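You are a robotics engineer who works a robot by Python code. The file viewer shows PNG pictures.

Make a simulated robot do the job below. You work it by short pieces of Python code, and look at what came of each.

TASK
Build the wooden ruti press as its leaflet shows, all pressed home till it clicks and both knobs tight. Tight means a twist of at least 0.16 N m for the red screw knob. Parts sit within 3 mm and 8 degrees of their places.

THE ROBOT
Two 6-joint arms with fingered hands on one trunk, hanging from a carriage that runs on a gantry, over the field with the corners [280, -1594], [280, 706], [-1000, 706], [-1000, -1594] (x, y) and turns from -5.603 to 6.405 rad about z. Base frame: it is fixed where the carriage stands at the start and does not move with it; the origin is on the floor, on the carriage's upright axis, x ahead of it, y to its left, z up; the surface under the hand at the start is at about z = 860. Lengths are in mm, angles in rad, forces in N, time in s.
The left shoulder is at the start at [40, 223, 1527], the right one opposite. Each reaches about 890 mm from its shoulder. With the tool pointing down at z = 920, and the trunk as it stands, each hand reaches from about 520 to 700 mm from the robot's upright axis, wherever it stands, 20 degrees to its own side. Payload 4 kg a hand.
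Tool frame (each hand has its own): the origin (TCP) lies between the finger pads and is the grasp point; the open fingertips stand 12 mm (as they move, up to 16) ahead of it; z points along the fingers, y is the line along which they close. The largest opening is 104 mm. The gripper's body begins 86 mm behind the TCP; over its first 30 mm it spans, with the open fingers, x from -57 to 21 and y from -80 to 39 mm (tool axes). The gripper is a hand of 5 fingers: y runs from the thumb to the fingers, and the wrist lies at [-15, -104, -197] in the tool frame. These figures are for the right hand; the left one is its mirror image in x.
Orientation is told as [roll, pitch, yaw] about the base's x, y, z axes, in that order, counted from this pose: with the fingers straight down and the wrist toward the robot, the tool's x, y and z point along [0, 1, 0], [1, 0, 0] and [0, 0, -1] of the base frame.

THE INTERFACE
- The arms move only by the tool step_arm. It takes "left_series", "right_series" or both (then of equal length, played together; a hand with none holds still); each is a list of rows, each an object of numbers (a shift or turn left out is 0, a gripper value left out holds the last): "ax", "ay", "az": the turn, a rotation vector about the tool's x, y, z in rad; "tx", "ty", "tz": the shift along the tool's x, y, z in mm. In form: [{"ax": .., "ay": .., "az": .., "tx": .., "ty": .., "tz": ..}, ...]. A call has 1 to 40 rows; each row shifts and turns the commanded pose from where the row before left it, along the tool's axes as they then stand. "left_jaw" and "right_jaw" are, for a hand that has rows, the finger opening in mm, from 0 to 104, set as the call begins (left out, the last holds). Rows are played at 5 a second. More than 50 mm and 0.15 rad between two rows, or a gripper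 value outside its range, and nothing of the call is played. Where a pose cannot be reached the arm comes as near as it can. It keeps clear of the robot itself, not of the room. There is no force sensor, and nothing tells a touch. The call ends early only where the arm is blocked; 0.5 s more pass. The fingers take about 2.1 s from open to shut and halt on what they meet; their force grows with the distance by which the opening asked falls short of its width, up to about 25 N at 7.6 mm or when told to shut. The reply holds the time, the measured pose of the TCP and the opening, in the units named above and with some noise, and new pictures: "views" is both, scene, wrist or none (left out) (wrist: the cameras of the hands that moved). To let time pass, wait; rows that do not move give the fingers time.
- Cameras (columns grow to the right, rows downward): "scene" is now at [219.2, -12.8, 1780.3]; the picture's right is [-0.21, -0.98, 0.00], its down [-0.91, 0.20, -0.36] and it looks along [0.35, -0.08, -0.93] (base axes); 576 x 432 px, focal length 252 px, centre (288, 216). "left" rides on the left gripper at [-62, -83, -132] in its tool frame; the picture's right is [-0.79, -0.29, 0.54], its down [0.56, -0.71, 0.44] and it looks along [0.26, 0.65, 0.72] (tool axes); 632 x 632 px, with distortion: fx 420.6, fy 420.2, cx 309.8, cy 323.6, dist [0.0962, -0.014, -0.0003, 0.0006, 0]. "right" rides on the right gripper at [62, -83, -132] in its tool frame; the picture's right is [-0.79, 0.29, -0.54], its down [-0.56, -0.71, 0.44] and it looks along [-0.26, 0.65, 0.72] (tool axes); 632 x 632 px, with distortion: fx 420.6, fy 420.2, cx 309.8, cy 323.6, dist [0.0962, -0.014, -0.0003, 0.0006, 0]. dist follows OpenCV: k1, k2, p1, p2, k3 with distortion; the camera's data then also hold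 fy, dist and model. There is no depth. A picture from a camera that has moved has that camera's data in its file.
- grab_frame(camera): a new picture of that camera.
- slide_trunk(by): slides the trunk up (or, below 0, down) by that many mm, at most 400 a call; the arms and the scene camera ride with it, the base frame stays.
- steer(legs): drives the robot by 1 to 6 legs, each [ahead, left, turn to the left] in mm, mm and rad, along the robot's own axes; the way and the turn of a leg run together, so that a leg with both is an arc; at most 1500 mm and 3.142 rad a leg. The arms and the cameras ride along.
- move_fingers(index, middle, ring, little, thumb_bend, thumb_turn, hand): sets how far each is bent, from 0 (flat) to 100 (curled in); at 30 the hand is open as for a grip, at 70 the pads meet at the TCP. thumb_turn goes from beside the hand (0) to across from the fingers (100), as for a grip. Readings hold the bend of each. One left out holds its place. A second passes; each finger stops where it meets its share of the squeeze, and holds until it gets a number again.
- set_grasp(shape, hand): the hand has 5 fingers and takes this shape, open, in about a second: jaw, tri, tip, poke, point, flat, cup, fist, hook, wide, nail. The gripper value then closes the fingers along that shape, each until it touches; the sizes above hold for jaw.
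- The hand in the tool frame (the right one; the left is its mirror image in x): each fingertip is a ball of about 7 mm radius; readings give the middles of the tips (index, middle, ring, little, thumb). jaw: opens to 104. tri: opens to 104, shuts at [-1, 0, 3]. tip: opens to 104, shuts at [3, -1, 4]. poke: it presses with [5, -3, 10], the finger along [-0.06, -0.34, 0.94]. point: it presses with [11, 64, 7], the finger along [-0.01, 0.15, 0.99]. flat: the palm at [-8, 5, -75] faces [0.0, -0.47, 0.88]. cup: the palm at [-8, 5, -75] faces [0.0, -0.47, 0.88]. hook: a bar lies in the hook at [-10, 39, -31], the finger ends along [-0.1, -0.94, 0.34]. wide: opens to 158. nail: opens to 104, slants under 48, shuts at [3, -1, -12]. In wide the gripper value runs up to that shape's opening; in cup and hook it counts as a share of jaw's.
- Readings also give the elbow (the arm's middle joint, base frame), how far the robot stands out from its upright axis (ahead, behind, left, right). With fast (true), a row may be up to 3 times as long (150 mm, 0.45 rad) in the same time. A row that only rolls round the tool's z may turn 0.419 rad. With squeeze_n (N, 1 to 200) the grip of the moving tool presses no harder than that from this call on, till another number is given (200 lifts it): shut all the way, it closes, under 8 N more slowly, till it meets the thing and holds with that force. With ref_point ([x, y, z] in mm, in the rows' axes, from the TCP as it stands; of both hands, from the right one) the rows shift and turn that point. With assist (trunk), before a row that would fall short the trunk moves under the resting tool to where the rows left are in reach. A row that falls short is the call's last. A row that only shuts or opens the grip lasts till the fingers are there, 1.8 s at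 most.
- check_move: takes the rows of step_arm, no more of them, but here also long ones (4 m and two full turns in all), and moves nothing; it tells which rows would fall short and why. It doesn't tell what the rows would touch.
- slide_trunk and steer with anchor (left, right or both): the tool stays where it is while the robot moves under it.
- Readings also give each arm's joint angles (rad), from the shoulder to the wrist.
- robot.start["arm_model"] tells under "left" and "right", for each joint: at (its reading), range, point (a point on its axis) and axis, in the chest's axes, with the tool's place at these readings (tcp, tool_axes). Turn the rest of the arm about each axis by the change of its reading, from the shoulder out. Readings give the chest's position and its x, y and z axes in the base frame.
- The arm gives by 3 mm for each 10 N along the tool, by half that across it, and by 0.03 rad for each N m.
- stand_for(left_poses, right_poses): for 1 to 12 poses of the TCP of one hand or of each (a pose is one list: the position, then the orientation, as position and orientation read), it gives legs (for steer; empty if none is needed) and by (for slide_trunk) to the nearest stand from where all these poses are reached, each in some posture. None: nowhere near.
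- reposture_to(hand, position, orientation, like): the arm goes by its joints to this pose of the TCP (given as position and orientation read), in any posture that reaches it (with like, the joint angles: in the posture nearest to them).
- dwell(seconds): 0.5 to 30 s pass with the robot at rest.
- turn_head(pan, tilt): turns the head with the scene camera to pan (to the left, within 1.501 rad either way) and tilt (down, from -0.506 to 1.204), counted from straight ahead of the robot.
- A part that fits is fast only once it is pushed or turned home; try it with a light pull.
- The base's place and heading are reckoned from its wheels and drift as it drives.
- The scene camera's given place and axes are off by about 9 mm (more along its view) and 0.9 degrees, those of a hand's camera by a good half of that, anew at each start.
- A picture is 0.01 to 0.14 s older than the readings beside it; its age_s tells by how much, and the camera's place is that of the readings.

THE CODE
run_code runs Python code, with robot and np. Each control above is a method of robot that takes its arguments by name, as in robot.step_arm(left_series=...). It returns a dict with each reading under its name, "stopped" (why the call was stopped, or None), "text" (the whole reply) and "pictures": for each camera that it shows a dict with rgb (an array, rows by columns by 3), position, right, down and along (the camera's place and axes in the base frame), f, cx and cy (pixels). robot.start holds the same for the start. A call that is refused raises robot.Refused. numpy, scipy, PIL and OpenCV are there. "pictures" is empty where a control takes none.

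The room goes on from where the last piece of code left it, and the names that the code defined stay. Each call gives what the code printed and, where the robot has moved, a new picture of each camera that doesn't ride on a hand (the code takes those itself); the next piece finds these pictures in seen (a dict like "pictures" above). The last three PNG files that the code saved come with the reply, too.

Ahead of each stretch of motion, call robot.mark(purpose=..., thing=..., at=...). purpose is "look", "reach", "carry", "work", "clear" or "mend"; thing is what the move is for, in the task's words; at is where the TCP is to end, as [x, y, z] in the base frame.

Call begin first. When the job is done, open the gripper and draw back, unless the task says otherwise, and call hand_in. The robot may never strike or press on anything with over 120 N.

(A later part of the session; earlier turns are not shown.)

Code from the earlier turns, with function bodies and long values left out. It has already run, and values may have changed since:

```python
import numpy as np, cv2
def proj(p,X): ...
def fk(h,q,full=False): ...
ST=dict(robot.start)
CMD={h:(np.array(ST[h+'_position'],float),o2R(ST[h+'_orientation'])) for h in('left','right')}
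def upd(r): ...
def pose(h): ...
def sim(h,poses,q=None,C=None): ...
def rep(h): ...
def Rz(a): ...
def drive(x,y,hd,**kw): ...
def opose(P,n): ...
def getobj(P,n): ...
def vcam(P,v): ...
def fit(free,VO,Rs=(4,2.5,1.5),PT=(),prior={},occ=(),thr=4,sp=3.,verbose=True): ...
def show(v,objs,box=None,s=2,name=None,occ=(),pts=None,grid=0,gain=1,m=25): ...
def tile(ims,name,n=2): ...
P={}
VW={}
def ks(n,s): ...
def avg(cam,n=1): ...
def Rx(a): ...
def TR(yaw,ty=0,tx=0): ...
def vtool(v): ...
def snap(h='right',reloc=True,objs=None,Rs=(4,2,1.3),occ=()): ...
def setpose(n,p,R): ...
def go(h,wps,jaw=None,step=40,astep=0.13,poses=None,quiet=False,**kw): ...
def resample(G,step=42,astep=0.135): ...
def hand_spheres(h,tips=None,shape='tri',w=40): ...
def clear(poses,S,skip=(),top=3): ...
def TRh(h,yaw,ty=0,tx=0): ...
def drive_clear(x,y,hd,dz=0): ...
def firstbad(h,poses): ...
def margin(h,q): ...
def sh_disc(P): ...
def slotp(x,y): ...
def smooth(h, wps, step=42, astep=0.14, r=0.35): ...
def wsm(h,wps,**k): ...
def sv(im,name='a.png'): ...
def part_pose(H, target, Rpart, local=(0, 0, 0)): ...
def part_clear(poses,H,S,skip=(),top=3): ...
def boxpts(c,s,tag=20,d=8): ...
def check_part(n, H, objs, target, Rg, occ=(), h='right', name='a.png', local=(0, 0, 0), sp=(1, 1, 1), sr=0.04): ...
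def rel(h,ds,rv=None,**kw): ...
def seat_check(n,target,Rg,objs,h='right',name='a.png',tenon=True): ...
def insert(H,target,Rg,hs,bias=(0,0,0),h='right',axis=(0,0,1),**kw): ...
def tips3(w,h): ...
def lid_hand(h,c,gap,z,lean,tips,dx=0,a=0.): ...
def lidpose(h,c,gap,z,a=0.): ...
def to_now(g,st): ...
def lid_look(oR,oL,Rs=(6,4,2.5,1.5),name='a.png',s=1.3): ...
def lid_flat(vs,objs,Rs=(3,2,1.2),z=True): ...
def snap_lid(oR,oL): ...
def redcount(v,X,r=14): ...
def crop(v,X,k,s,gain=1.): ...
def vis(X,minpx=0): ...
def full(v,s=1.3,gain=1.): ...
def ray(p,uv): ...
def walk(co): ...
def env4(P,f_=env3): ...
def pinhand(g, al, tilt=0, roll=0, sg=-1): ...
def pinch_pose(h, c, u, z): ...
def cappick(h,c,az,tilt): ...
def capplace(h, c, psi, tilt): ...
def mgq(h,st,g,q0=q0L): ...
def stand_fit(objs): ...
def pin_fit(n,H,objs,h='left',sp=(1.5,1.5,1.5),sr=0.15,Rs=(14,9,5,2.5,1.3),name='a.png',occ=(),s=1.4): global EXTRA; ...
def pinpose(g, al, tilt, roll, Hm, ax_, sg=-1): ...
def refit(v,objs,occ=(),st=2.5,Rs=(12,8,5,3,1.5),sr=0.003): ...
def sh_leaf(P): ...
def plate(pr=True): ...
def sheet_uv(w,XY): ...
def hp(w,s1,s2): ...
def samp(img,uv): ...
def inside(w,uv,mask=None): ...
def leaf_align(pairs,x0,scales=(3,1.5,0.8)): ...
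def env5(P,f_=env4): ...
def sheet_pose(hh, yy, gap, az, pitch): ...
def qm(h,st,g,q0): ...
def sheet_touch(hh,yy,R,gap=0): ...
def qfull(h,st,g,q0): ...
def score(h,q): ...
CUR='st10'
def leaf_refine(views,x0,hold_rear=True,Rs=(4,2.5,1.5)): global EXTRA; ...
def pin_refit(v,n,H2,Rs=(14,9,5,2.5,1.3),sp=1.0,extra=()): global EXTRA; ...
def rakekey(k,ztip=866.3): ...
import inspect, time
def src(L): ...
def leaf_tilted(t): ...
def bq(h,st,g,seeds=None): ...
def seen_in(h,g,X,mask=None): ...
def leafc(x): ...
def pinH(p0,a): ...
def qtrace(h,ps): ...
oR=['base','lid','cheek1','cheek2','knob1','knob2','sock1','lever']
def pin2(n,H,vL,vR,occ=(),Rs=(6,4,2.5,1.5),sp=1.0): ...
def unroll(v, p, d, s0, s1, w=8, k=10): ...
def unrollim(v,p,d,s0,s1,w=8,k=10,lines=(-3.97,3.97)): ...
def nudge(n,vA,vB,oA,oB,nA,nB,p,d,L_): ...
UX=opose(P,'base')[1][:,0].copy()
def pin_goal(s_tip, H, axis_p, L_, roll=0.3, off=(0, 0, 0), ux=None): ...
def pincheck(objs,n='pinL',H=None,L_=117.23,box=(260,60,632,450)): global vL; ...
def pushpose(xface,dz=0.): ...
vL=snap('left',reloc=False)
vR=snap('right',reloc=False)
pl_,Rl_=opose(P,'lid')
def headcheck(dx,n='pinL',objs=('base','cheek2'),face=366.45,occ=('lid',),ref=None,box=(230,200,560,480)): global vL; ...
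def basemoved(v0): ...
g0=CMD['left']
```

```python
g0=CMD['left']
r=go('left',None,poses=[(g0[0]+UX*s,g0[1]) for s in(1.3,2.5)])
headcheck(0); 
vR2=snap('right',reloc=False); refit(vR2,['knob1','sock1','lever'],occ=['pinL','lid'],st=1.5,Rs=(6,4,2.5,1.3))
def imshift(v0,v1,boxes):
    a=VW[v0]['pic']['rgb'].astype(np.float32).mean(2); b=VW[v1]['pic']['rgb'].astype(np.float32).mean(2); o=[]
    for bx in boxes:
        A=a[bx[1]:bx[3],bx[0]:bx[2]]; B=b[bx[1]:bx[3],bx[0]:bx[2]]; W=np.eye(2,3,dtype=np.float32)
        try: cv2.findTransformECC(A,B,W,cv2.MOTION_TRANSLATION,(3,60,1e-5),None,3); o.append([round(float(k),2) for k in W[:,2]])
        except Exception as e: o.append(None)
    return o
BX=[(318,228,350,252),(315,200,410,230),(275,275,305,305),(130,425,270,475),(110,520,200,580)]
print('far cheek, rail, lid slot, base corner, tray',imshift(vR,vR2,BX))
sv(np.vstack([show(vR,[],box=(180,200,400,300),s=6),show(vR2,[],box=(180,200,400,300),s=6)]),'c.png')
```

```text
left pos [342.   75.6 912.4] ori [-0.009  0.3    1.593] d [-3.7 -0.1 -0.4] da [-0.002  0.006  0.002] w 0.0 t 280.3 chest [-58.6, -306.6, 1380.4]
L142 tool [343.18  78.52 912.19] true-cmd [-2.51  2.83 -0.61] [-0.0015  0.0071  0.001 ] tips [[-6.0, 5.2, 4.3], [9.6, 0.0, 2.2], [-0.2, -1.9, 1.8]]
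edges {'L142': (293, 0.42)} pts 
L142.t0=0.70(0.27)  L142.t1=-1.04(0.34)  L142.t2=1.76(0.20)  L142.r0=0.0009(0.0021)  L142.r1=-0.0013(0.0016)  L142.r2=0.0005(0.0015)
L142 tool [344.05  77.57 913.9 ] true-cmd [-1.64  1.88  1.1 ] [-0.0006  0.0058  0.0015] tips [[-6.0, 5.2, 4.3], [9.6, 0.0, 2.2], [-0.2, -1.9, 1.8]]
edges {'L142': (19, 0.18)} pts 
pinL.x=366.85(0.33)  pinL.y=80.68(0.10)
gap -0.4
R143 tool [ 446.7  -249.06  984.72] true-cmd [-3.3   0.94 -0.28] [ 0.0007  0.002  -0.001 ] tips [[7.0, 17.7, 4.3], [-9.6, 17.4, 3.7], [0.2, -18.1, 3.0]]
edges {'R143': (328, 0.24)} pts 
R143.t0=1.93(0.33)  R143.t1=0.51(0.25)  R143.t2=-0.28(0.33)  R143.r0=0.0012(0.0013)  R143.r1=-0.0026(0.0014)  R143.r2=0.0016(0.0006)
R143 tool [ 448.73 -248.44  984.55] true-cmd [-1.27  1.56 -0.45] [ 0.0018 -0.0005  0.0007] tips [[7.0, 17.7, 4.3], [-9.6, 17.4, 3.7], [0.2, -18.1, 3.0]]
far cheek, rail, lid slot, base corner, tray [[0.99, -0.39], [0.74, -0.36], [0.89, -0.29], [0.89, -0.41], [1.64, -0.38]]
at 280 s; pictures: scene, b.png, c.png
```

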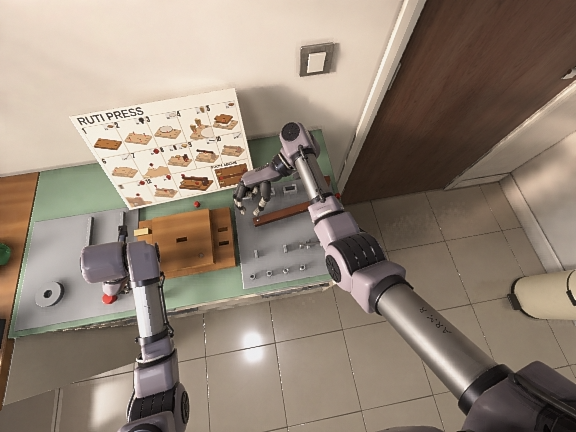

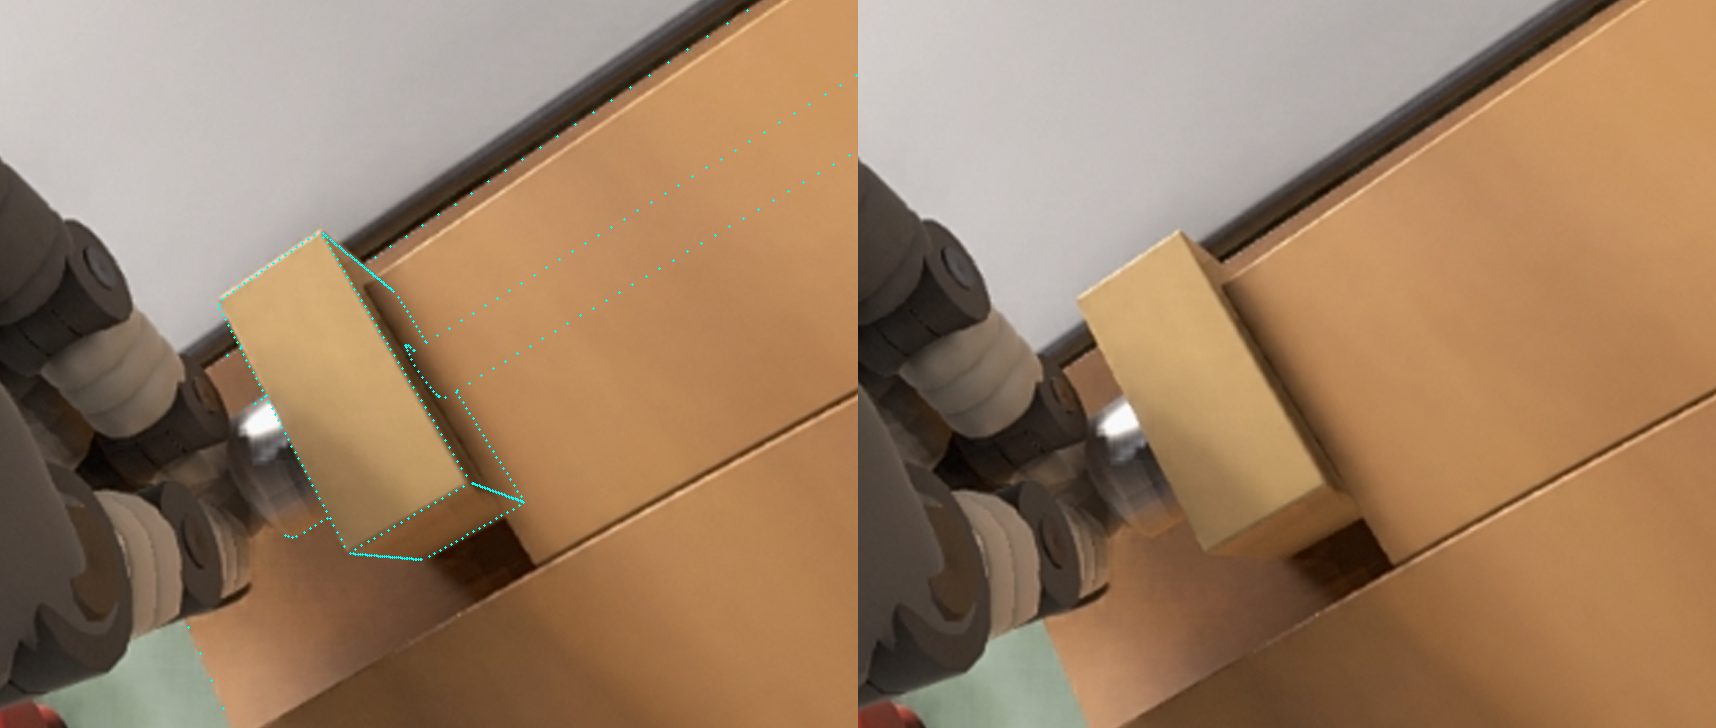

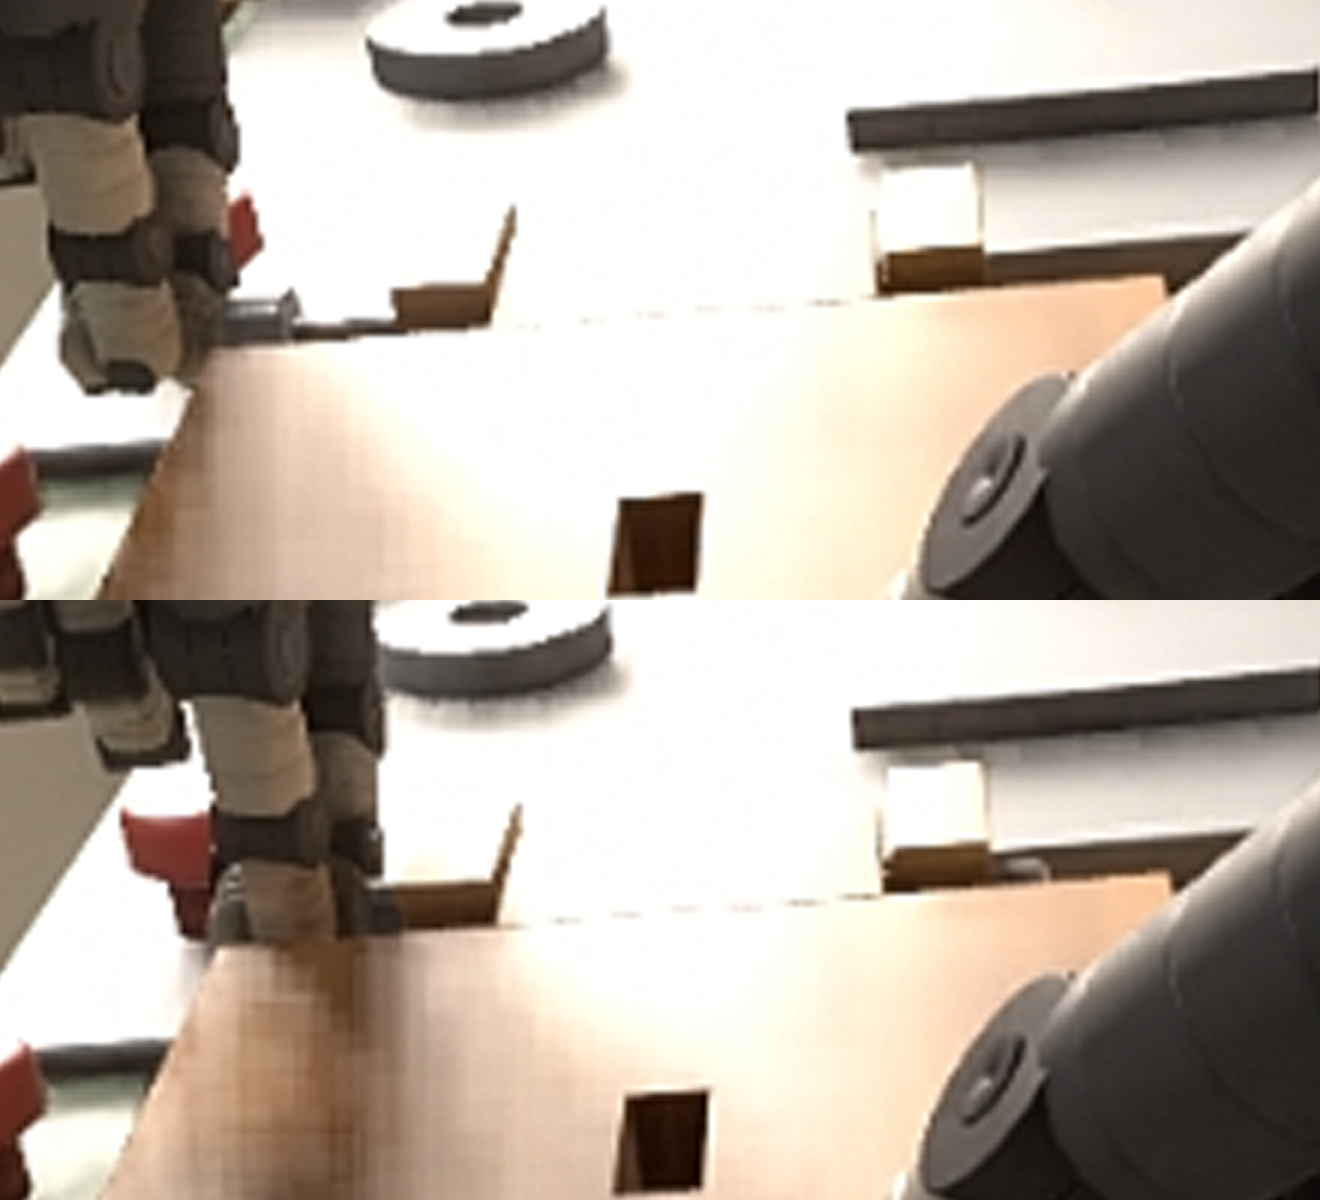

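```python
setpose('pinL',*pinH(np.array([366.45,80.8,906.9]),-UX))
t0=time.time(); out=[]
GRd={t:capplace('right',(492,81.3,907.3),-0.42,t) for t in(-0.95,-1.1,-1.25)}
GRa={k:cappick('right',(552,-68,871),*k) for k in((2.3,0),(2.1,-0.2),(1.9,-0.4))}
def lpush(yaw,ty,tx,xf=354.4,y=80.8,z=907):
    R=TRh('left',yaw,ty,tx); return np.array([xf-7,y,z])-R@np.array([-6,5.2,4.3]),R
GLh={(yaw,ty,tx):lpush(yaw,ty,tx) for yaw in(-0.3,0.2,0.7) for ty in(0,0.6) for tx in(-0.4,-0.9)}
for hd in(0.3,0.5,0.7,0.9,1.1,1.3):
    for x in(-100,-20,60):
        for y in(-400,-300,-200,-100,0,100):
            st=(x,y,hd,1380)
            d={k:round(float(bq('right',st,g)[0]),2) for k,g in GRd.items()}
            if max(d.values())<0.05: continue
            a={k:round(float(bq('right',st,g)[0]),2) for k,g in GRa.items()}
            l=sorted([(round(float(score('left',qfull('left',st,g,np.array([0.3,0.1,0,1.4,0,-1.1,0.])))),2),k) for k,g in GLh.items()],reverse=True)
            print(st,list(d.values()),list(a.values()),l[:2])
print(time.time()-t0)
```

```text
(-100, 0, 0.3, 1380) [-1.0, -1.0, 0.11] [-1.0, 0.23, 0.47] [(-0.15, (-0.3, 0.6, -0.9)), (-1.0, (0.7, 0.6, -0.4))]
(-100, 100, 0.3, 1380) [-1.0, 0.19, 0.25] [-1.0, 0.18, 0.48] [(-1.0, (0.7, 0.6, -0.4)), (-1.0, (0.7, 0.6, -0.9))]
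(-20, 0, 0.3, 1380) [0.1, 0.02, -0.05] [0.21, 0.42, 0.41] [(-0.11, (-0.3, 0.6, -0.9)), (-0.21, (-0.3, 0, -0.9))]
(-20, 100, 0.3, 1380) [0.09, 0.11, 0.08] [0.16, 0.42, 0.68] [(-1.0, (0.7, 0.6, -0.4)), (-1.0, (0.7, 0.6, -0.9))]
(-100, -100, 0.5, 1380) [-1.0, -1.0, 0.08] [-1.0, 0.42, 0.46] [(-0.05, (-0.3, 0.6, -0.9)), (-0.12, (-0.3, 0, -0.9))]
(-100, 0, 0.5, 1380) [0.03, 0.28, 0.28] [0.09, 0.46, 0.64] [(-1.0, (0.7, 0.6, -0.4)), (-1.0, (0.7, 0.6, -0.9))]
(-100, 100, 0.5, 1380) [0.2, 0.2, 0.23] [-1.0, 0.42, 0.6] [(-1.0, (0.7, 0.6, -0.4)), (-1.0, (0.7, 0.6, -0.9))]
(-20, -100, 0.5, 1380) [0.16, 0.09, 0.01] [0.29, 0.42, 0.4] [(0.03, (-0.3, 0.6, -0.9)), (-0.04, (-0.3, 0, -0.9))]
(-20, 0, 0.5, 1380) [0.13, 0.15, 0.1] [0.26, 0.6, 0.71] [(-1.0, (0.7, 0.6, -0.4)), (-1.0, (0.7, 0.6, -0.9))]
(-20, 100, 0.5, 1380) [0.04, 0.08, 0.12] [0.29, 0.69, 0.55] [(-1.0, (0.7, 0.6, -0.4)), (-1.0, (0.7, 0.6, -0.9))]
(60, 100, 0.5, 1380) [-1.0, 0.0, 0.05] [0.45, 0.69, 0.29] [(-1.0, (0.7, 0.6, -0.4)), (-1.0, (0.7, 0.6, -0.9))]
(-100, -100, 0.7, 1380) [0.06, 0.28, 0.35] [0.34, 0.58, 0.65] [(-0.2, (-0.3, 0.6, -0.9)), (-1.0, (0.7, 0.6, -0.4))]
(-100, 0, 0.7, 1380) [0.23, 0.24, 0.27] [0.37, 0.59, 0.49] [(-1.0, (0.7, 0.6, -0.4)), (-1.0, (0.7, 0.6, -0.9))]
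(-100, 100, 0.7, 1380) [0.18, 0.23, 0.28] [0.33, 0.52, 0.41] [(-1.0, (0.7, 0.6, -0.4)), (-1.0, (0.7, 0.6, -0.9))]
(-20, -200, 0.7, 1380) [0.15, 0.19, 0.12] [0.4, 0.45, 0.39] [(0.1, (-0.3, 0.6, -0.9)), (0.05, (-0.3, 0, -0.9))]
(-20, -100, 0.7, 1380) [0.21, 0.23, 0.17] [0.41, 0.73, 0.59] [(-0.13, (-0.3, 0.6, -0.9)), (-0.2, (-0.3, 0, -0.9))]
(-20, 0, 0.7, 1380) [0.12, 0.14, 0.17] [0.52, 0.72, 0.27] [(-1.0, (0.7, 0.6, -0.4)), (-1.0, (0.7, 0.6, -0.9))]
(-20, 100, 0.7, 1380) [0.18, 0.21, 0.25] [0.63, 0.55, 0.08] [(-1.0, (0.7, 0.6, -0.4)), (-1.0, (0.7, 0.6, -0.9))]
(60, -200, 0.7, 1380) [0.06, -0.02, -0.1] [0.35, 0.35, 0.25] [(0.24, (-0.3, 0.6, -0.9)), (0.2, (-0.3, 0, -0.9))]
(60, -100, 0.7, 1380) [0.11, 0.03, -0.06] [0.46, 0.57, 0.47] [(-0.01, (-0.3, 0.6, -0.9)), (-0.07, (-0.3, 0, -0.9))]
(60, 0, 0.7, 1380) [0.06, 0.07, 0.11] [0.69, 0.5, 0.15] [(-1.0, (0.7, 0.6, -0.4)), (-1.0, (0.7, 0.6, -0.9))]
(60, 100, 0.7, 1380) [0.19, 0.2, 0.21] [0.64, 0.15, -1.0] [(-1.0, (0.7, 0.6, -0.4)), (-1.0, (0.7, 0.6, -0.9))]
(-100, -200, 0.9, 1380) [-1.0, 0.19, 0.33] [0.41, 0.62, 0.51] [(-0.12, (-0.3, 0.6, -0.9)), (-0.19, (-0.3, 0, -0.9))]
(-100, -100, 0.9, 1380) [0.3, 0.31, 0.34] [0.5, 0.67, 0.25] [(-1.0, (0.7, 0.6, -0.4)), (-1.0, (0.7, 0.6, -0.9))]
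(-100, 0, 0.9, 1380) [0.28, 0.32, 0.36] [0.5, 0.55, 0.04] [(-1.0, (0.7, 0.6, -0.4)), (-1.0, (0.7, 0.6, -0.9))]
(-100, 100, 0.9, 1380) [0.42, 0.51, 0.61] [0.41, 0.39, -1.0] [(-1.0, (0.7, 0.6, -0.4)), (-1.0, (0.7, 0.6, -0.9))]
(-20, -300, 0.9, 1380) [-1.0, 0.06, 0.21] [0.52, 0.5, 0.41] [(0.12, (-0.3, 0.6, -0.9)), (0.1, (-0.3, 0.6, -0.4))]
(-20, -200, 0.9, 1380) [0.32, 0.32, 0.27] [0.57, 0.77, 0.5] [(-0.07, (-0.3, 0.6, -0.9)), (-0.12, (-0.3, 0, -0.9))]
(-20, -100, 0.9, 1380) [0.22, 0.23, 0.25] [0.75, 0.47, 0.14] [(-1.0, (0.7, 0.6, -0.4)), (-1.0, (0.7, 0.6, -0.9))]
(-20, 0, 0.9, 1380) [0.31, 0.32, 0.33] [0.72, 0.15, -1.0] [(-1.0, (0.7, 0.6, -0.4)), (-1.0, (0.7, 0.6, -0.9))]
(-20, 100, 0.9, 1380) [0.61, 0.6, 0.5] [0.45, -1.0, -1.0] [(-1.0, (0.7, 0.6, -0.4)), (-1.0, (0.7, 0.6, -0.9))]
(60, -300, 0.9, 1380) [0.21, 0.14, 0.07] [0.4, 0.36, 0.23] [(0.21, (-0.3, 0.6, -0.9)), (0.19, (-0.3, 0, -0.9))]
(60, -200, 0.9, 1380) [0.22, 0.14, 0.06] [0.61, 0.56, 0.48] [(0.05, (-0.3, 0.6, -0.9)), (0.01, (-0.3, 0, -0.9))]
(60, -100, 0.9, 1380) [0.16, 0.16, 0.18] [0.62, 0.36, 0.17] [(-0.16, (-0.3, 0.6, -0.9)), (-0.22, (-0.3, 0, -0.9))]
(60, 0, 0.9, 1380) [0.3, 0.27, 0.25] [0.33, -1.0, -1.0] [(-1.0, (0.7, 0.6, -0.4)), (-1.0, (0.7, 0.6, -0.9))]
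(60, 100, 0.9, 1380) [0.45, 0.35, 0.28] [-1.0, -1.0, -1.0] [(-1.0, (0.7, 0.6, -0.4)), (-1.0, (0.7, 0.6, -0.9))]
(-100, -300, 1.1, 1380) [-1.0, -1.0, 0.16] [0.4, 0.62, 0.39] [(-1.0, (0.7, 0.6, -0.4)), (-1.0, (0.7, 0.6, -0.9))]
(-100, -200, 1.1, 1380) [0.34, 0.41, 0.42] [0.53, 0.47, 0.09] [(-1.0, (0.7, 0.6, -0.4)), (-1.0, (0.7, 0.6, -0.9))]
(-100, -100, 1.1, 1380) [0.4, 0.43, 0.46] [0.56, 0.24, -1.0] [(-1.0, (0.7, 0.6, -0.4)), (-1.0, (0.7, 0.6, -0.9))]
(-100, 0, 1.1, 1380) [0.61, 0.71, 0.76] [0.5, -1.0, -1.0] [(-1.0, (0.7, 0.6, -0.4)), (-1.0, (0.7, 0.6, -0.9))]
(-100, 100, 1.1, 1380) [0.61, 0.18, -1.0] [0.3, -1.0, -1.0] [(-1.0, (0.7, 0.6, -0.4)), (-1.0, (0.7, 0.6, -0.9))]
(-20, -300, 1.1, 1380) [0.31, 0.39, 0.42] [0.67, 0.65, 0.42] [(0.07, (-0.3, 0.6, -0.9)), (-0.05, (-0.3, 0, -0.9))]
(-20, -200, 1.1, 1380) [0.33, 0.33, 0.33] [0.75, 0.29, 0.1] [(-0.21, (-0.3, 0.6, -0.9)), (-1.0, (0.7, 0.6, -0.4))]
(-20, -100, 1.1, 1380) [0.44, 0.43, 0.42] [0.41, -1.0, -1.0] [(-1.0, (0.7, 0.6, -0.4)), (-1.0, (0.7, 0.6, -0.9))]
(-20, 0, 1.1, 1380) [0.69, 0.58, 0.49] [-1.0, -1.0, -1.0] [(-1.0, (0.7, 0.6, -0.4)), (-1.0, (0.7, 0.6, -0.9))]
(60, -400, 1.1, 1380) [-0.01, 0.17, 0.24] [0.48, 0.42, 0.28] [(0.16, (-0.3, 0, -0.9)), (0.07, (0.2, 0.6, -0.9))]
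(60, -300, 1.1, 1380) [0.35, 0.3, 0.23] [0.72, 0.6, 0.48] [(0.05, (-0.3, 0.6, -0.9)), (0.01, (-0.3, 0, -0.9))]
(60, -200, 1.1, 1380) [0.28, 0.26, 0.26] [0.6, 0.3, 0.21] [(-0.11, (-0.3, 0.6, -0.9)), (-0.16, (-0.3, 0, -0.9))]
(60, -100, 1.1, 1380) [0.42, 0.36, 0.32] [0.04, -1.0, -0.03] [(-1.0, (0.7, 0.6, -0.4)), (-1.0, (0.7, 0.6, -0.9))]
(60, 0, 1.1, 1380) [0.44, 0.36, 0.29] [-1.0, -1.0, -1.0] [(-1.0, (0.7, 0.6, -0.4)), (-1.0, (0.7, 0.6, -0.9))]
(-100, -300, 1.3, 1380) [0.15, 0.32, 0.42] [0.51, 0.28, -0.01] [(-1.0, (0.7, 0.6, -0.4)), (-1.0, (0.7, 0.6, -0.9))]
(-100, -200, 1.3, 1380) [0.51, 0.54, 0.57] [0.56, 0.01, -1.0] [(-1.0, (0.7, 0.6, -0.4)), (-1.0, (0.7, 0.6, -0.9))]
(-100, -100, 1.3, 1380) [0.66, 0.75, 0.74] [0.07, -1.0, -1.0] [(-1.0, (0.7, 0.6, -0.4)), (-1.0, (0.7, 0.6, -0.9))]
(-100, 0, 1.3, 1380) [0.29, -1.0, -1.0] [-1.0, -1.0, -1.0] [(-1.0, (0.7, 0.6, -0.4)), (-1.0, (0.7, 0.6, -0.9))]
(-20, -400, 1.3, 1380) [-1.0, 0.18, 0.28] [0.61, 0.52, 0.35] [(-0.12, (0.2, 0, -0.9)), (-1.0, (0.7, 0.6, -0.4))]
(-20, -300, 1.3, 1380) [0.45, 0.44, 0.44] [0.58, 0.15, 0.07] [(-1.0, (0.7, 0.6, -0.4)), (-1.0, (0.7, 0.6, -0.9))]
(-20, -200, 1.3, 1380) [0.57, 0.55, 0.52] [0.21, -1.0, 0.05] [(-1.0, (0.7, 0.6, -0.4)), (-1.0, (0.7, 0.6, -0.9))]
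(-20, -100, 1.3, 1380) [0.7, 0.62, 0.54] [-1.0, -1.0, -1.0] [(-1.0, (0.7, 0.6, -0.4)), (-1.0, (0.7, 0.6, -0.9))]
(60, -400, 1.3, 1380) [0.39, 0.43, 0.42] [0.78, 0.58, 0.45] [(-0.04, (0.2, 0.6, -0.9)), (-0.05, (0.2, 0.6, -0.4))]
(60, -300, 1.3, 1380) [0.41, 0.38, 0.36] [0.48, 0.24, 0.22] [(-0.02, (-0.3, 0.6, -0.9)), (-0.12, (-0.3, 0, -0.9))]
(60, -200, 1.3, 1380) [0.55, 0.48, 0.41] [-0.09, -1.0, -0.03] [(-1.0, (0.7, 0.6, -0.4)), (-1.0, (0.7, 0.6, -0.9))]
(60, -100, 1.3, 1380) [0.48, 0.4, 0.34] [-1.0, -1.0, -1.0] [(-1.0, (0.7, 0.6, -0.4)), (-1.0, (0.7, 0.6, -0.9))]
31.380831480026245
at 280 s; pictures: none, as the robot has not moved
```

```python
t0=time.time()
sR=np.array([0.3,0.4,0,1.5,0.9,-1.0,-1.0])
for st in [(40,-300,0.95,1380),(60,-300,0.9,1380),(20,-320,1.0,1380),(60,-360,1.0,1380),(0,-230,0.78,1380),(60,-330,0.97,1440),(60,-330,0.97,1320)]:
    print(st)
    print('  place',[round(float(bq('right',st,capplace('right',(492,81.3,907.3),-0.42,t))[0]),2) for t in(-0.95,-1.05,-1.15,-1.25)])
    for tl in(-0.95,-1.15):
        print('  regrip',tl,[(az,round(float(bq('right',st,cappick('right',(470,-60,929),az,tl))[0]),2)) for az in(1.2,1.5,1.8,2.1,2.4,2.7)])
    l=sorted([(round(float(score('left',qfull('left',st,lpush(yaw,ty,tx),np.array([0.3,0.1,0,1.4,0,-1.1,0.])))),2),(yaw,ty,tx)) for yaw in(-0.6,-0.3,0,0.3) for ty in(0,0.4,0.8) for tx in(-0.5,-0.8,-1.1)],reverse=True); print('  left',l[:4])
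print(time.time()-t0)
```

```text
(40, -300, 0.95, 1380)
  place [0.29, 0.25, 0.2, 0.15]
  regrip -0.95 [(1.2, -1.0), (1.5, -1.0), (1.8, -0.21), (2.1, 0.07), (2.4, 0.37), (2.7, 0.49)]
  regrip -1.15 [(1.2, -0.22), (1.5, -0.08), (1.8, -0.21), (2.1, 0.09), (2.4, 0.24), (2.7, 0.44)]
  left [(0.2, (-0.6, 0.4, -0.8)), (0.16, (-0.3, 0.4, -1.1)), (0.16, (-0.3, 0, -1.1)), (0.15, (-0.3, 0.8, -1.1))]
(60, -300, 0.9, 1380)
  place [0.21, 0.16, 0.11, 0.07]
  regrip -0.95 [(1.2, -1.0), (1.5, -1.0), (1.8, -1.0), (2.1, -0.05), (2.4, 0.24), (2.7, 0.47)]
  regrip -1.15 [(1.2, -1.0), (1.5, -0.14), (1.8, -1.0), (2.1, -0.01), (2.4, 0.29), (2.7, 0.52)]
  left [(0.28, (-0.6, 0, -1.1)), (0.26, (-0.6, 0.8, -0.8)), (0.25, (-0.6, 0.8, -1.1)), (0.25, (-0.6, 0.4, -1.1))]
(20, -320, 1.0, 1380)
  place [0.23, 0.29, 0.29, 0.25]
  regrip -0.95 [(1.2, -0.21), (1.5, -0.16), (1.8, -0.12), (2.1, 0.14), (2.4, 0.36), (2.7, 0.51)]
  regrip -1.15 [(1.2, -0.16), (1.5, -0.04), (1.8, -0.17), (2.1, 0.06), (2.4, 0.18), (2.7, 0.39)]
  left [(0.16, (-0.3, 0.8, -0.8)), (0.16, (-0.3, 0.4, -1.1)), (0.16, (-0.6, 0, -0.8)), (0.15, (-0.3, 0.8, -0.5))]
(60, -360, 1.0, 1380)
  place [0.16, 0.22, 0.21, 0.17]
  regrip -0.95 [(1.2, -1.0), (1.5, -1.0), (1.8, -1.0), (2.1, -0.09), (2.4, 0.19), (2.7, 0.43)]
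  regrip -1.15 [(1.2, -1.0), (1.5, -0.17), (1.8, -0.24), (2.1, -0.06), (2.4, 0.23), (2.7, 0.47)]
  left [(0.26, (-0.3, 0, -1.1)), (0.23, (-0.3, 0.8, -0.8)), (0.23, (-0.3, 0.8, -1.1)), (0.23, (-0.3, 0.4, -1.1))]
(0, -230, 0.78, 1380)
  place [0.25, 0.22, 0.17, 0.12]
  regrip -0.95 [(1.2, -1.0), (1.5, -1.0), (1.8, -0.06), (2.1, 0.24), (2.4, 0.45), (2.7, 0.6)]
  regrip -1.15 [(1.2, -0.15), (1.5, -0.16), (1.8, -0.05), (2.1, 0.2), (2.4, 0.35), (2.7, 0.5)]
  left [(0.17, (-0.6, 0.8, -1.1)), (0.17, (-0.6, 0.4, -1.1)), (0.17, (-0.6, 0, -1.1)), (0.16, (-0.6, 0.8, -0.8))]
(60, -330, 0.97, 1440)
  place [-1.0, 0.12, 0.19, 0.16]
  regrip -0.95 [(1.2, -0.22), (1.5, -0.12), (1.8, -0.21), (2.1, 0.01), (2.4, 0.25), (2.7, 0.44)]
  regrip -1.15 [(1.2, -0.18), (1.5, -0.06), (1.8, -0.17), (2.1, 0.02), (2.4, 0.24), (2.7, 0.41)]
  left [(0.22, (-0.3, 0.4, -0.8)), (0.18, (0, 0.8, -1.1)), (0.18, (0, 0.4, -1.1)), (0.18, (0, 0, -1.1))]
(60, -330, 0.97, 1320)
  place [0.25, 0.21, 0.17, 0.12]
  regrip -0.95 [(1.2, -1.0), (1.5, -1.0), (1.8, -1.0), (2.1, -0.13), (2.4, 0.22), (2.7, 0.31)]
  regrip -1.15 [(1.2, -1.0), (1.5, -1.0), (1.8, -1.0), (2.1, -0.12), (2.4, 0.25), (2.7, 0.35)]
  left [(0.27, (-0.6, 0.8, -0.8)), (0.27, (-0.6, 0.4, -1.1)), (0.27, (-0.6, 0, -1.1)), (0.26, (-0.6, 0.8, -1.1))]
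3.9747753143310547
at 280 s; pictures: none, as the robot has not moved
```

```python
def arm_clear(h,st,q,top=2,skip=()):
    c_=np.array([st[0],st[1],st[3]]); Rc_=Rz(st[2]); p,R,Pj,Aj=fk(h,q,True); Pj=c_+Pj@Rc_.T
    E=Pj[2]; W=Pj[4]; Sh=Pj[1]
    S=np.array([(*(Sh+(E-Sh)*s),55,30) for s in np.linspace(0.3,1,6)]+[(*(E+(W-E)*s),55-15*s,31) for s in np.linspace(0,1,9)])
    return clear((np.zeros(3),np.eye(3)),S,top=top,skip=skip),E.round()
print(np.round(fk('left',np.array(ST['left_joint angles']),True)[2]),ST['left_elbow'])
g0=CMD['left']; out_=[(g0[0]+np.array(d,float),g0[1]) for d in[(-6,0,0),(-16,2,8),(-26,6,30),(-32,12,52)]]
print(sim('left',out_))
S11=(40,-300,0.95,1380); x0,y0,h0=ST['robot x, y, heading']; q=np.array(ST['right_joint angles'])
for s in np.linspace(0,1,6):
    st=(x0+(S11[0]-x0)*s,y0+(S11[1]-y0)*s,h0+(S11[2]-h0)*s,1380); q=qfull('right',st,pose('right'),q); print(np.round(st,2),None if q is None else (q.round(2),round(margin('right',q),2),arm_clear('right',st,q)))
```

```text
[[  40.  152.    0.]
 [  40.  223.    0.]
 [ 103.  272. -336.]
 [ 206.  273. -334.]
 [ 401.  325. -247.]
 [ 401.  344. -299.]] [32.3, -30.5, 1040.3]
{'margin': np.float64(0.0), 'err': np.float64(12.8), 'jump': np.float64(0.08), 'q': array([ 0.05,  0.23,  0.  ,  2.01, -0.13, -2.01,  1.48])}
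[ -58.7  -310.8     0.05 1380.  ] (array([ 0.74, -0.2 ,  0.  ,  0.9 ,  0.98, -1.78, -0.73]), np.float64(0.13), ([(91.2, 'post2', 31, 0), (116.4, 'post1', 31, 0)], array([ 238., -450., 1152.])))
[ -38.96 -308.64    0.23 1380.  ] (array([ 0.49, -0.02,  0.  ,  1.35,  1.15, -1.81, -0.52]), np.float64(0.2), ([(85.1, 'post2', 31, 0), (116.4, 'post1', 31, 0)], array([ 234., -467., 1091.])))
[ -19.22 -306.48    0.41 1380.  ] (array([ 0.27,  0.23,  0.  ,  1.65,  1.37, -1.67, -0.38]), np.float64(0.34), ([(77.8, 'post2', 31, 0), (97.4, 'block', 30, 0)], array([ 247., -518., 1065.])))
[   0.52 -304.32    0.59 1380.  ] (array([ 0.01,  0.54,  0.  ,  1.87,  1.6 , -1.36, -0.31]), np.float64(0.65), ([(79.8, 'post2', 31, 0), (116.4, 'post1', 31, 0)], array([ 285., -597., 1086.])))
[  20.26 -302.16    0.77 1380.  ] (array([-0.36,  0.98,  0.  ,  2.02,  1.95, -0.85, -0.42]), np.float64(0.5), ([(91.1, 'post2', 31, 0), (116.4, 'post1', 31, 0)], array([ 376., -666., 1190.])))
[  40.   -300.      0.95 1380.  ] None
at 280 s; pictures: none, as the robot has not moved
```

```python
pt,Rt=vtool(vL)
wl=[(pt+[-14,1,2],Rt),(np.array([305,95,972.]),TR(1.2,0,0.0))]
PL=wsm('left',wl); qtrace('left',PL); Sl=hand_spheres('left',ST['left_fingertips'])
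dense=resample([CMD['left']]+PL,5,0.03); print(clear(dense[2:],Sl,top=3),firstbad('left',PL))
```

```text
[[327.    80.   926.     0.04   0.13   1.88  -0.28  -1.85   1.39   0.16   0.  ]
 [320.    84.   941.     0.     0.11   1.95  -0.37  -1.81   1.27   0.2    0.  ]
 [313.    89.   956.    -0.03   0.1    2.01  -0.45  -1.76   1.15   0.25   0.  ]
 [307.    93.   971.    -0.08   0.08   2.07  -0.51  -1.7    1.03   0.26   0.  ]]
[(7.1, 'pinL', 10, 0), (16.3, 'lid', 14, 0), (17.0, 'cheek2', 0, 0)] (None, '')
at 280 s; pictures: scene
```

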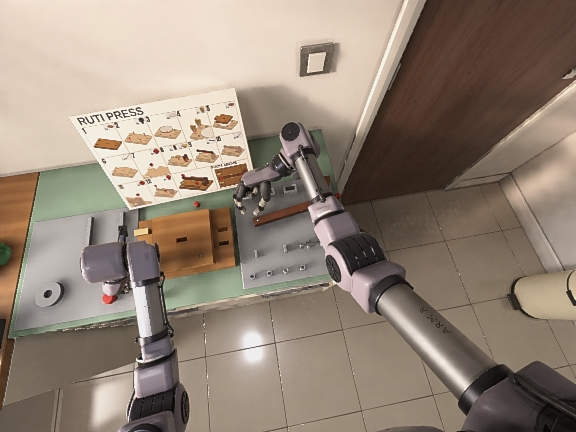

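```python
g0=CMD['left']; PL=[(g0[0]+[-9,0,0],g0[1])]+PL
robot.mark(purpose='clear',thing='long pin',at=[float(v) for v in PL[-1][0]])
r=go('left',None,poses=PL)
vL=snap('left',reloc=False); refit(vL,['base','cheek2','knob2'],occ=['pinL','lid'],st=1.5,Rs=(6,4,2.5,1.5))
fit(ks('pinL','x y'),{vL:['pinL']},Rs=(5,3,1.5),occ=['cheek2','lid'],sp=1.5)
sv(show(vL,['base','cheek2','cheek1','lid','pinL'],s=1.8),'b.png')
robot.mark(purpose='reach',thing='red cap',at=[441.,-91.,985.])
r=drive(2,-304,0.60,anchor='right'); rep('right'); rep('left')
print(drive_clear(*S11[:3]))
```

```text
left pos [305.2  93.2 972.6] ori [-0.006 -0.006  1.195] d [-1.4  0.1  1.7] da [ 0.003 -0.002 -0.004] w 0.0 t 281.7 chest [-57.7, -308.2, 1379.8]
L144 tool [305.58  96.37 971.74] true-cmd [-1.06  3.25  0.84] [ 0.0016 -0.0007 -0.0053] tips [[-6.0, 5.2, 4.3], [9.6, 0.0, 2.2], [-0.2, -1.9, 1.8]]
edges {'L144': (283, 0.38)} pts 
L144.t0=1.41(0.43)  L144.t1=-2.06(0.41)  L144.t2=0.80(0.35)  L144.r0=0.0012(0.0020)  L144.r1=-0.0002(0.0019)  L144.r2=0.0026(0.0014)
L144 tool [306.75  94.4  972.66] true-cmd [0.1  1.28 1.75] [ 0.0028 -0.0009 -0.0027] tips [[-6.0, 5.2, 4.3], [9.6, 0.0, 2.2], [-0.2, -1.9, 1.8]]
edges {'L144': (97, 0.23)} pts 
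pinL.x=366.42(0.06)  pinL.y=80.49(0.09)
None [4.5, -304.3, 0.597] [3.1, -301.0, 1379.3]
right pos [ 448.5 -248.2  984.7] ori [ 0.772 -0.219  1.281] d [0. 0. 0.] da [0. 0. 0.] w 20.9 t 286.8 chest [3.1, -301.0, 1379.3]
left pos [100.7 230.9 970.5] ori [-0.006 -0.001  1.753] d [0. 0. 0.] da [0. 0. 0.] w 0.0 t 286.8 chest [3.1, -301.0, 1379.3]
{'left': ([(160.2, 'env0', 10, 0), (186.4, 'knob2', 10, 0)], array([-55., 235., 970.])), 'right': ([(51.5, 'lid', 14, 23), (63.3, 'leaf', 6, 24)], array([437., -94., 985.]))}
at 287 s; pictures: scene, b.png
```

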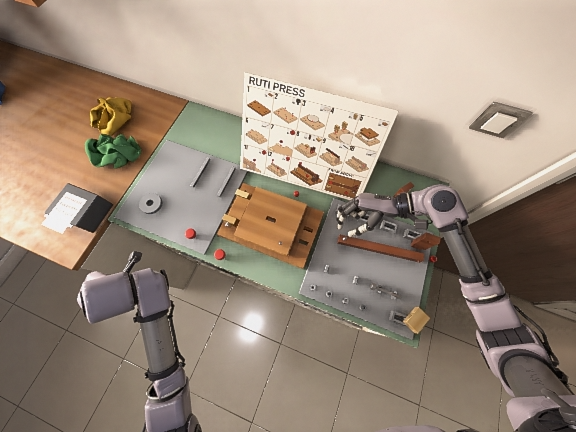

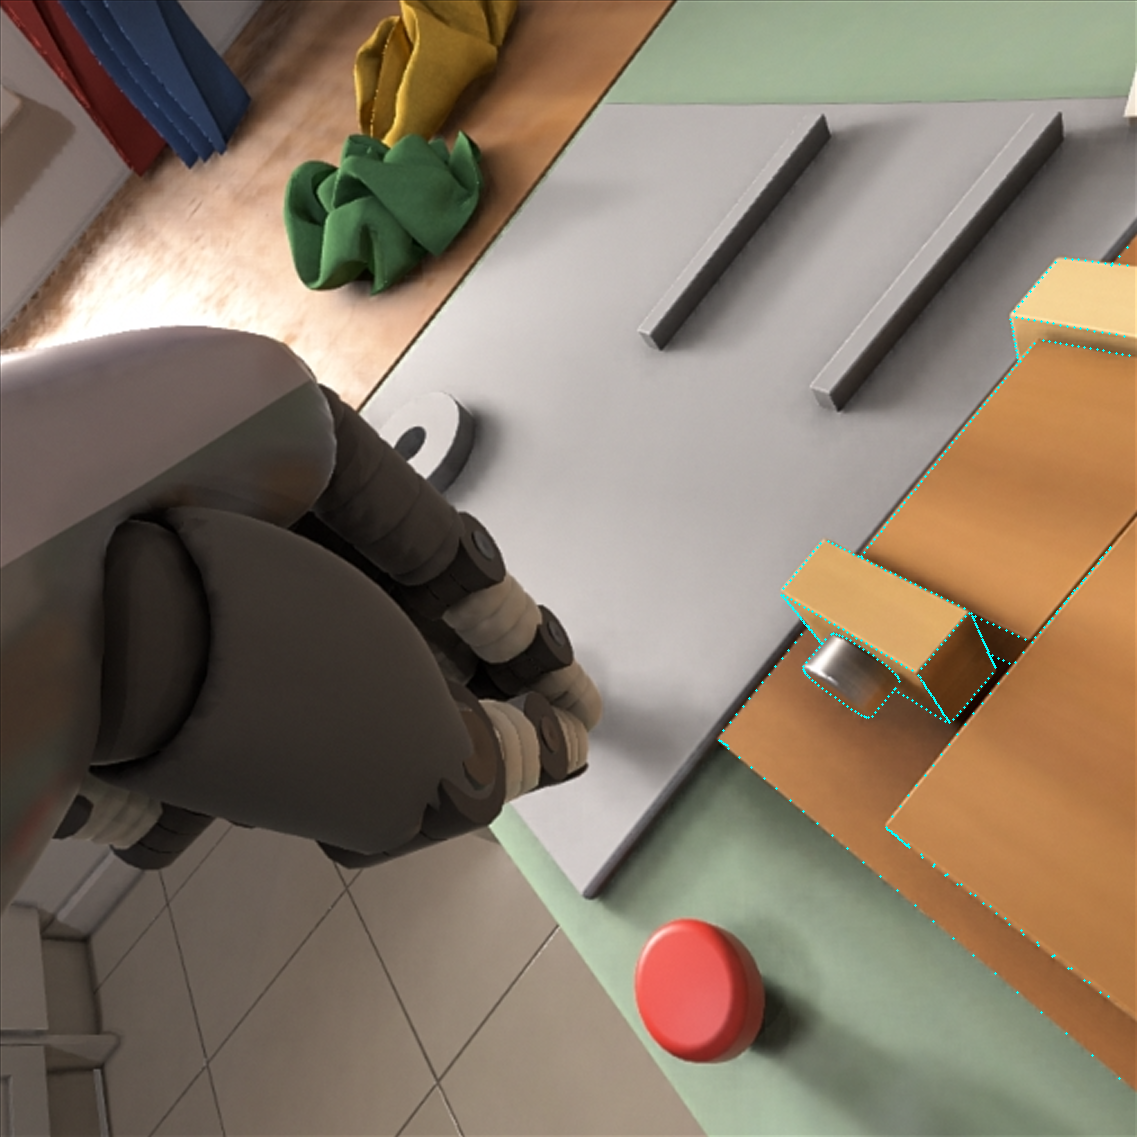

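```python
def newstand(name,objs):
    global CUR
    CUR=name
    for k in ks(CUR,'x y a'): P.setdefault(k,0.)
    return stand_fit(objs)
SO=['base','lid','cheek1','cheek2','knob1','knob2','sock1','sock2','lever']
vS11a=newstand('st11a',SO)
r=drive(*S11[:3]); rep('right'); rep('left')
vS11=newstand('st11',SO)
r=upd(robot.set_grasp(shape='tip',hand='right')); print(ST['right_fingertips'])
vR=snap('right',reloc=False); refit(vR,['base','lid','cheek1','cheek2'],st=1.5,Rs=(6,4,2.5,1.3))
sv(show(vR,['base','lid','cheek1','cheek2','pinL','cap2'],s=1.8),'a.png')
```

```text
edges {'S145': (447, 0.2)} pts 
st11a.x=-1.15(0.24)  st11a.y=0.03(0.25)  st11a.a=-0.0006(0.0009)
None [38.5, -295.4, 0.95] [37.5, -295.0, 1380.3]
right pos [438.4 -92.4 985.9] ori [ 0.772 -0.218  1.634] d [0. 0. 0.] da [0. 0. 0.] w 20.9 t 288.4 chest [37.5, -295.0, 1380.3]
left pos [-54.4 236.4 971.5] ori [-0.007 -0.002  2.107] d [0. 0. 0.] da [0. 0. 0.] w 0.0 t 288.4 chest [37.5, -295.0, 1380.3]
edges {'S146': (426, 0.18)} pts 
st11.x=-0.93(0.24)  st11.y=-0.23(0.26)  st11.a=-0.0008(0.0009)
[[10.6, 55.8, 3.4], [-9.8, -5.4, -43.2], [-25.6, -7.2, -54.3], [-42.4, -9.4, -62.0], [0.3, -58.0, 2.0]]
R147 tool [438.43 -89.95 985.73] true-cmd [ 0.03  2.45 -0.17] [ 0.0001  0.0007 -0.0024] tips [[10.6, 55.8, 3.4], [-9.8, -5.4, -43.2], [0.3, -58.0, 2.0]]
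edges {'R147': (386, 0.26)} pts 
R147.t0=1.38(0.33)  R147.t1=-1.12(0.17)  R147.t2=-1.08(0.24)  R147.r0=0.0009(0.0008)  R147.r1=-0.0001(0.0013)  R147.r2=0.0007(0.0007)
R147 tool [439.74 -91.   984.74] true-cmd [ 1.34  1.4  -1.16] [ 0.001   0.0006 -0.0017] tips [[10.6, 55.8, 3.4], [-9.8, -5.4, -43.2], [0.3, -58.0, 2.0]]
at 290 s; pictures: scene, a.png
```

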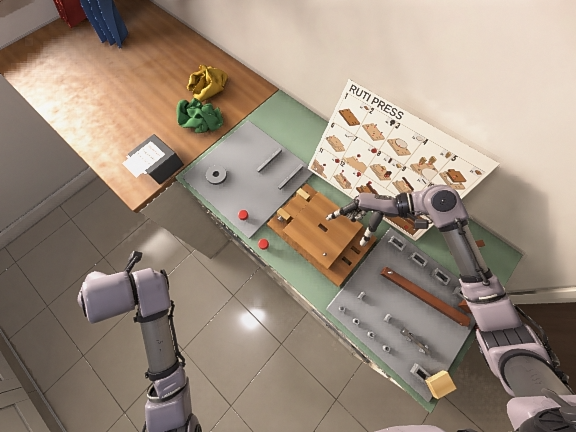

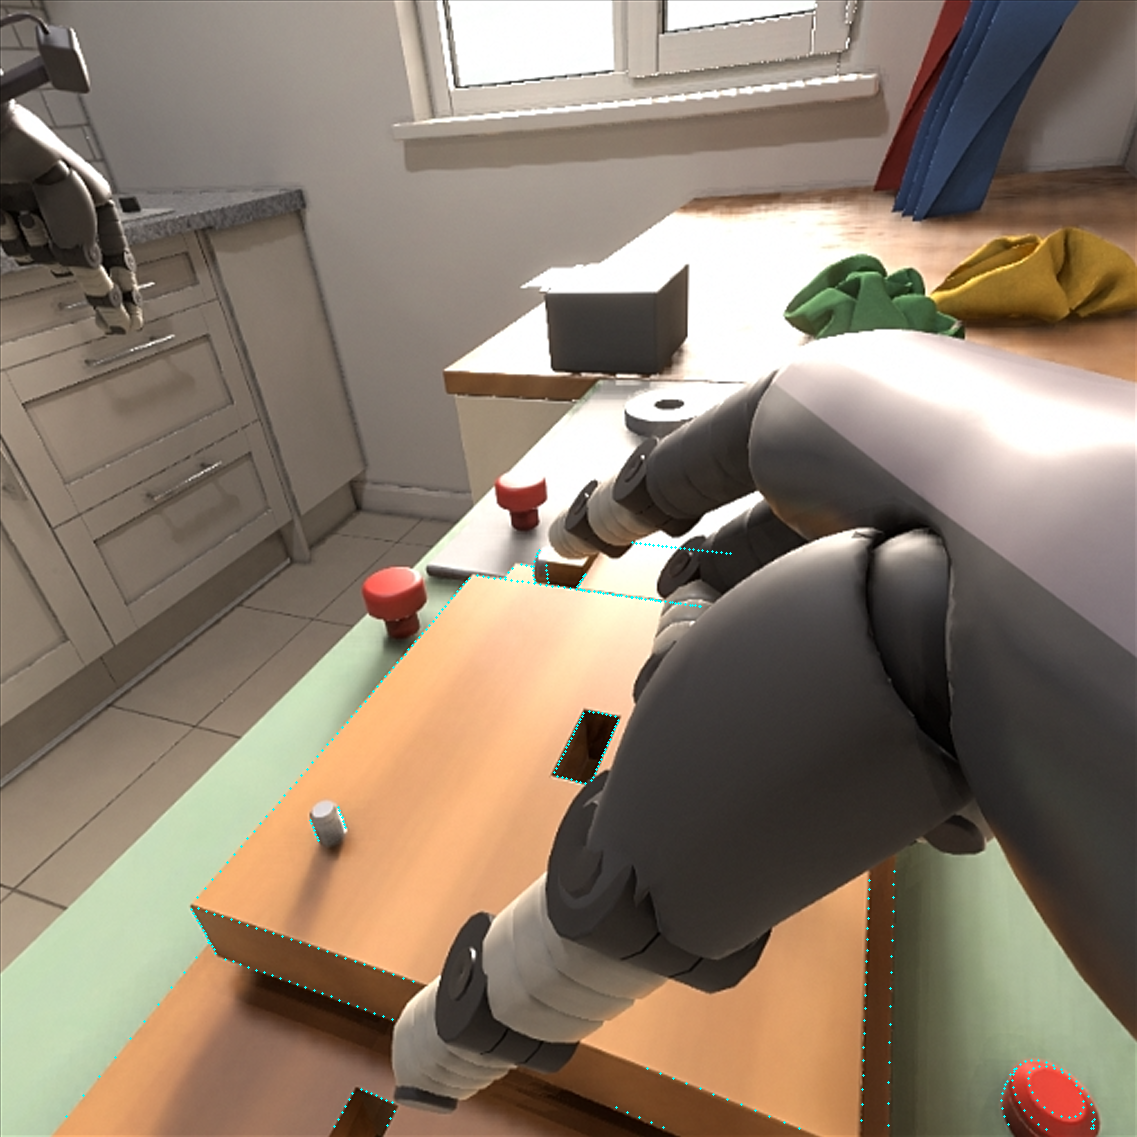

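```python
print([(q['k'],q['c'].round(1),q['h'].round(1)) for q in getobj(P,'cap2')])
refit('L125',['base','lid'],st=2,Rs=(5,3,1.5)) if False else None
X=opose(P,'cap2')[0]+[0,0,8]
tile([crop('L125',X,50,7,1.2),crop('L128',X,35,10,1.2),crop(vR,X,35,10,1.1)],'a.png',3)
def showc(v,n,k,s,gain=1.2,objs=None,X=None,occ=()):
    u=proj(vcam(P,v),[opose(P,n)[0]+opose(P,n)[1][:,2]*8 if X is None else X])[0]; x,y=int(np.clip(u[0],k,632-k)),int(np.clip(u[1],k,632-k))
    return show(v,objs or [n],box=(x-k,y-k,x+k,y+k),s=s,gain=gain,occ=occ)
tile([showc('L125','cap2',50,7),showc('L128','cap2',35,10),showc(vR,'cap2',35,10)],'b.png',3)
```

```text
[('scyl', array([552.7, -68.3, 864.2]), array([8.8, 8.8, 4.2])), ('ring', array([552.7, -68.3, 874.9]), array([5.5, 5.5, 0.1])), ('scyl', array([552.7, -68.3, 871.8]), array([8.2, 8.2, 0.5]))]
at 290 s; pictures: none, as the robot has not moved
```

View a.png

```text
The path a.png is not an absolute path, it should start with `/`. Maybe you meant /a.png?
```

```python
sv(np.hstack([crop('L125',X,40,7,1.2),crop('L128',X,28,10,1.2),crop(vR,X,28,10,1.1)]),'c1.png')
sv(np.hstack([showc('L125','cap2',40,7),showc('L128','cap2',28,10),showc(vR,'cap2',28,10)]),'c2.png')
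import os; print(os.getcwd())
```

```text
/workdir/runs/start0
at 290 s; pictures: c1.png, c2.png
```

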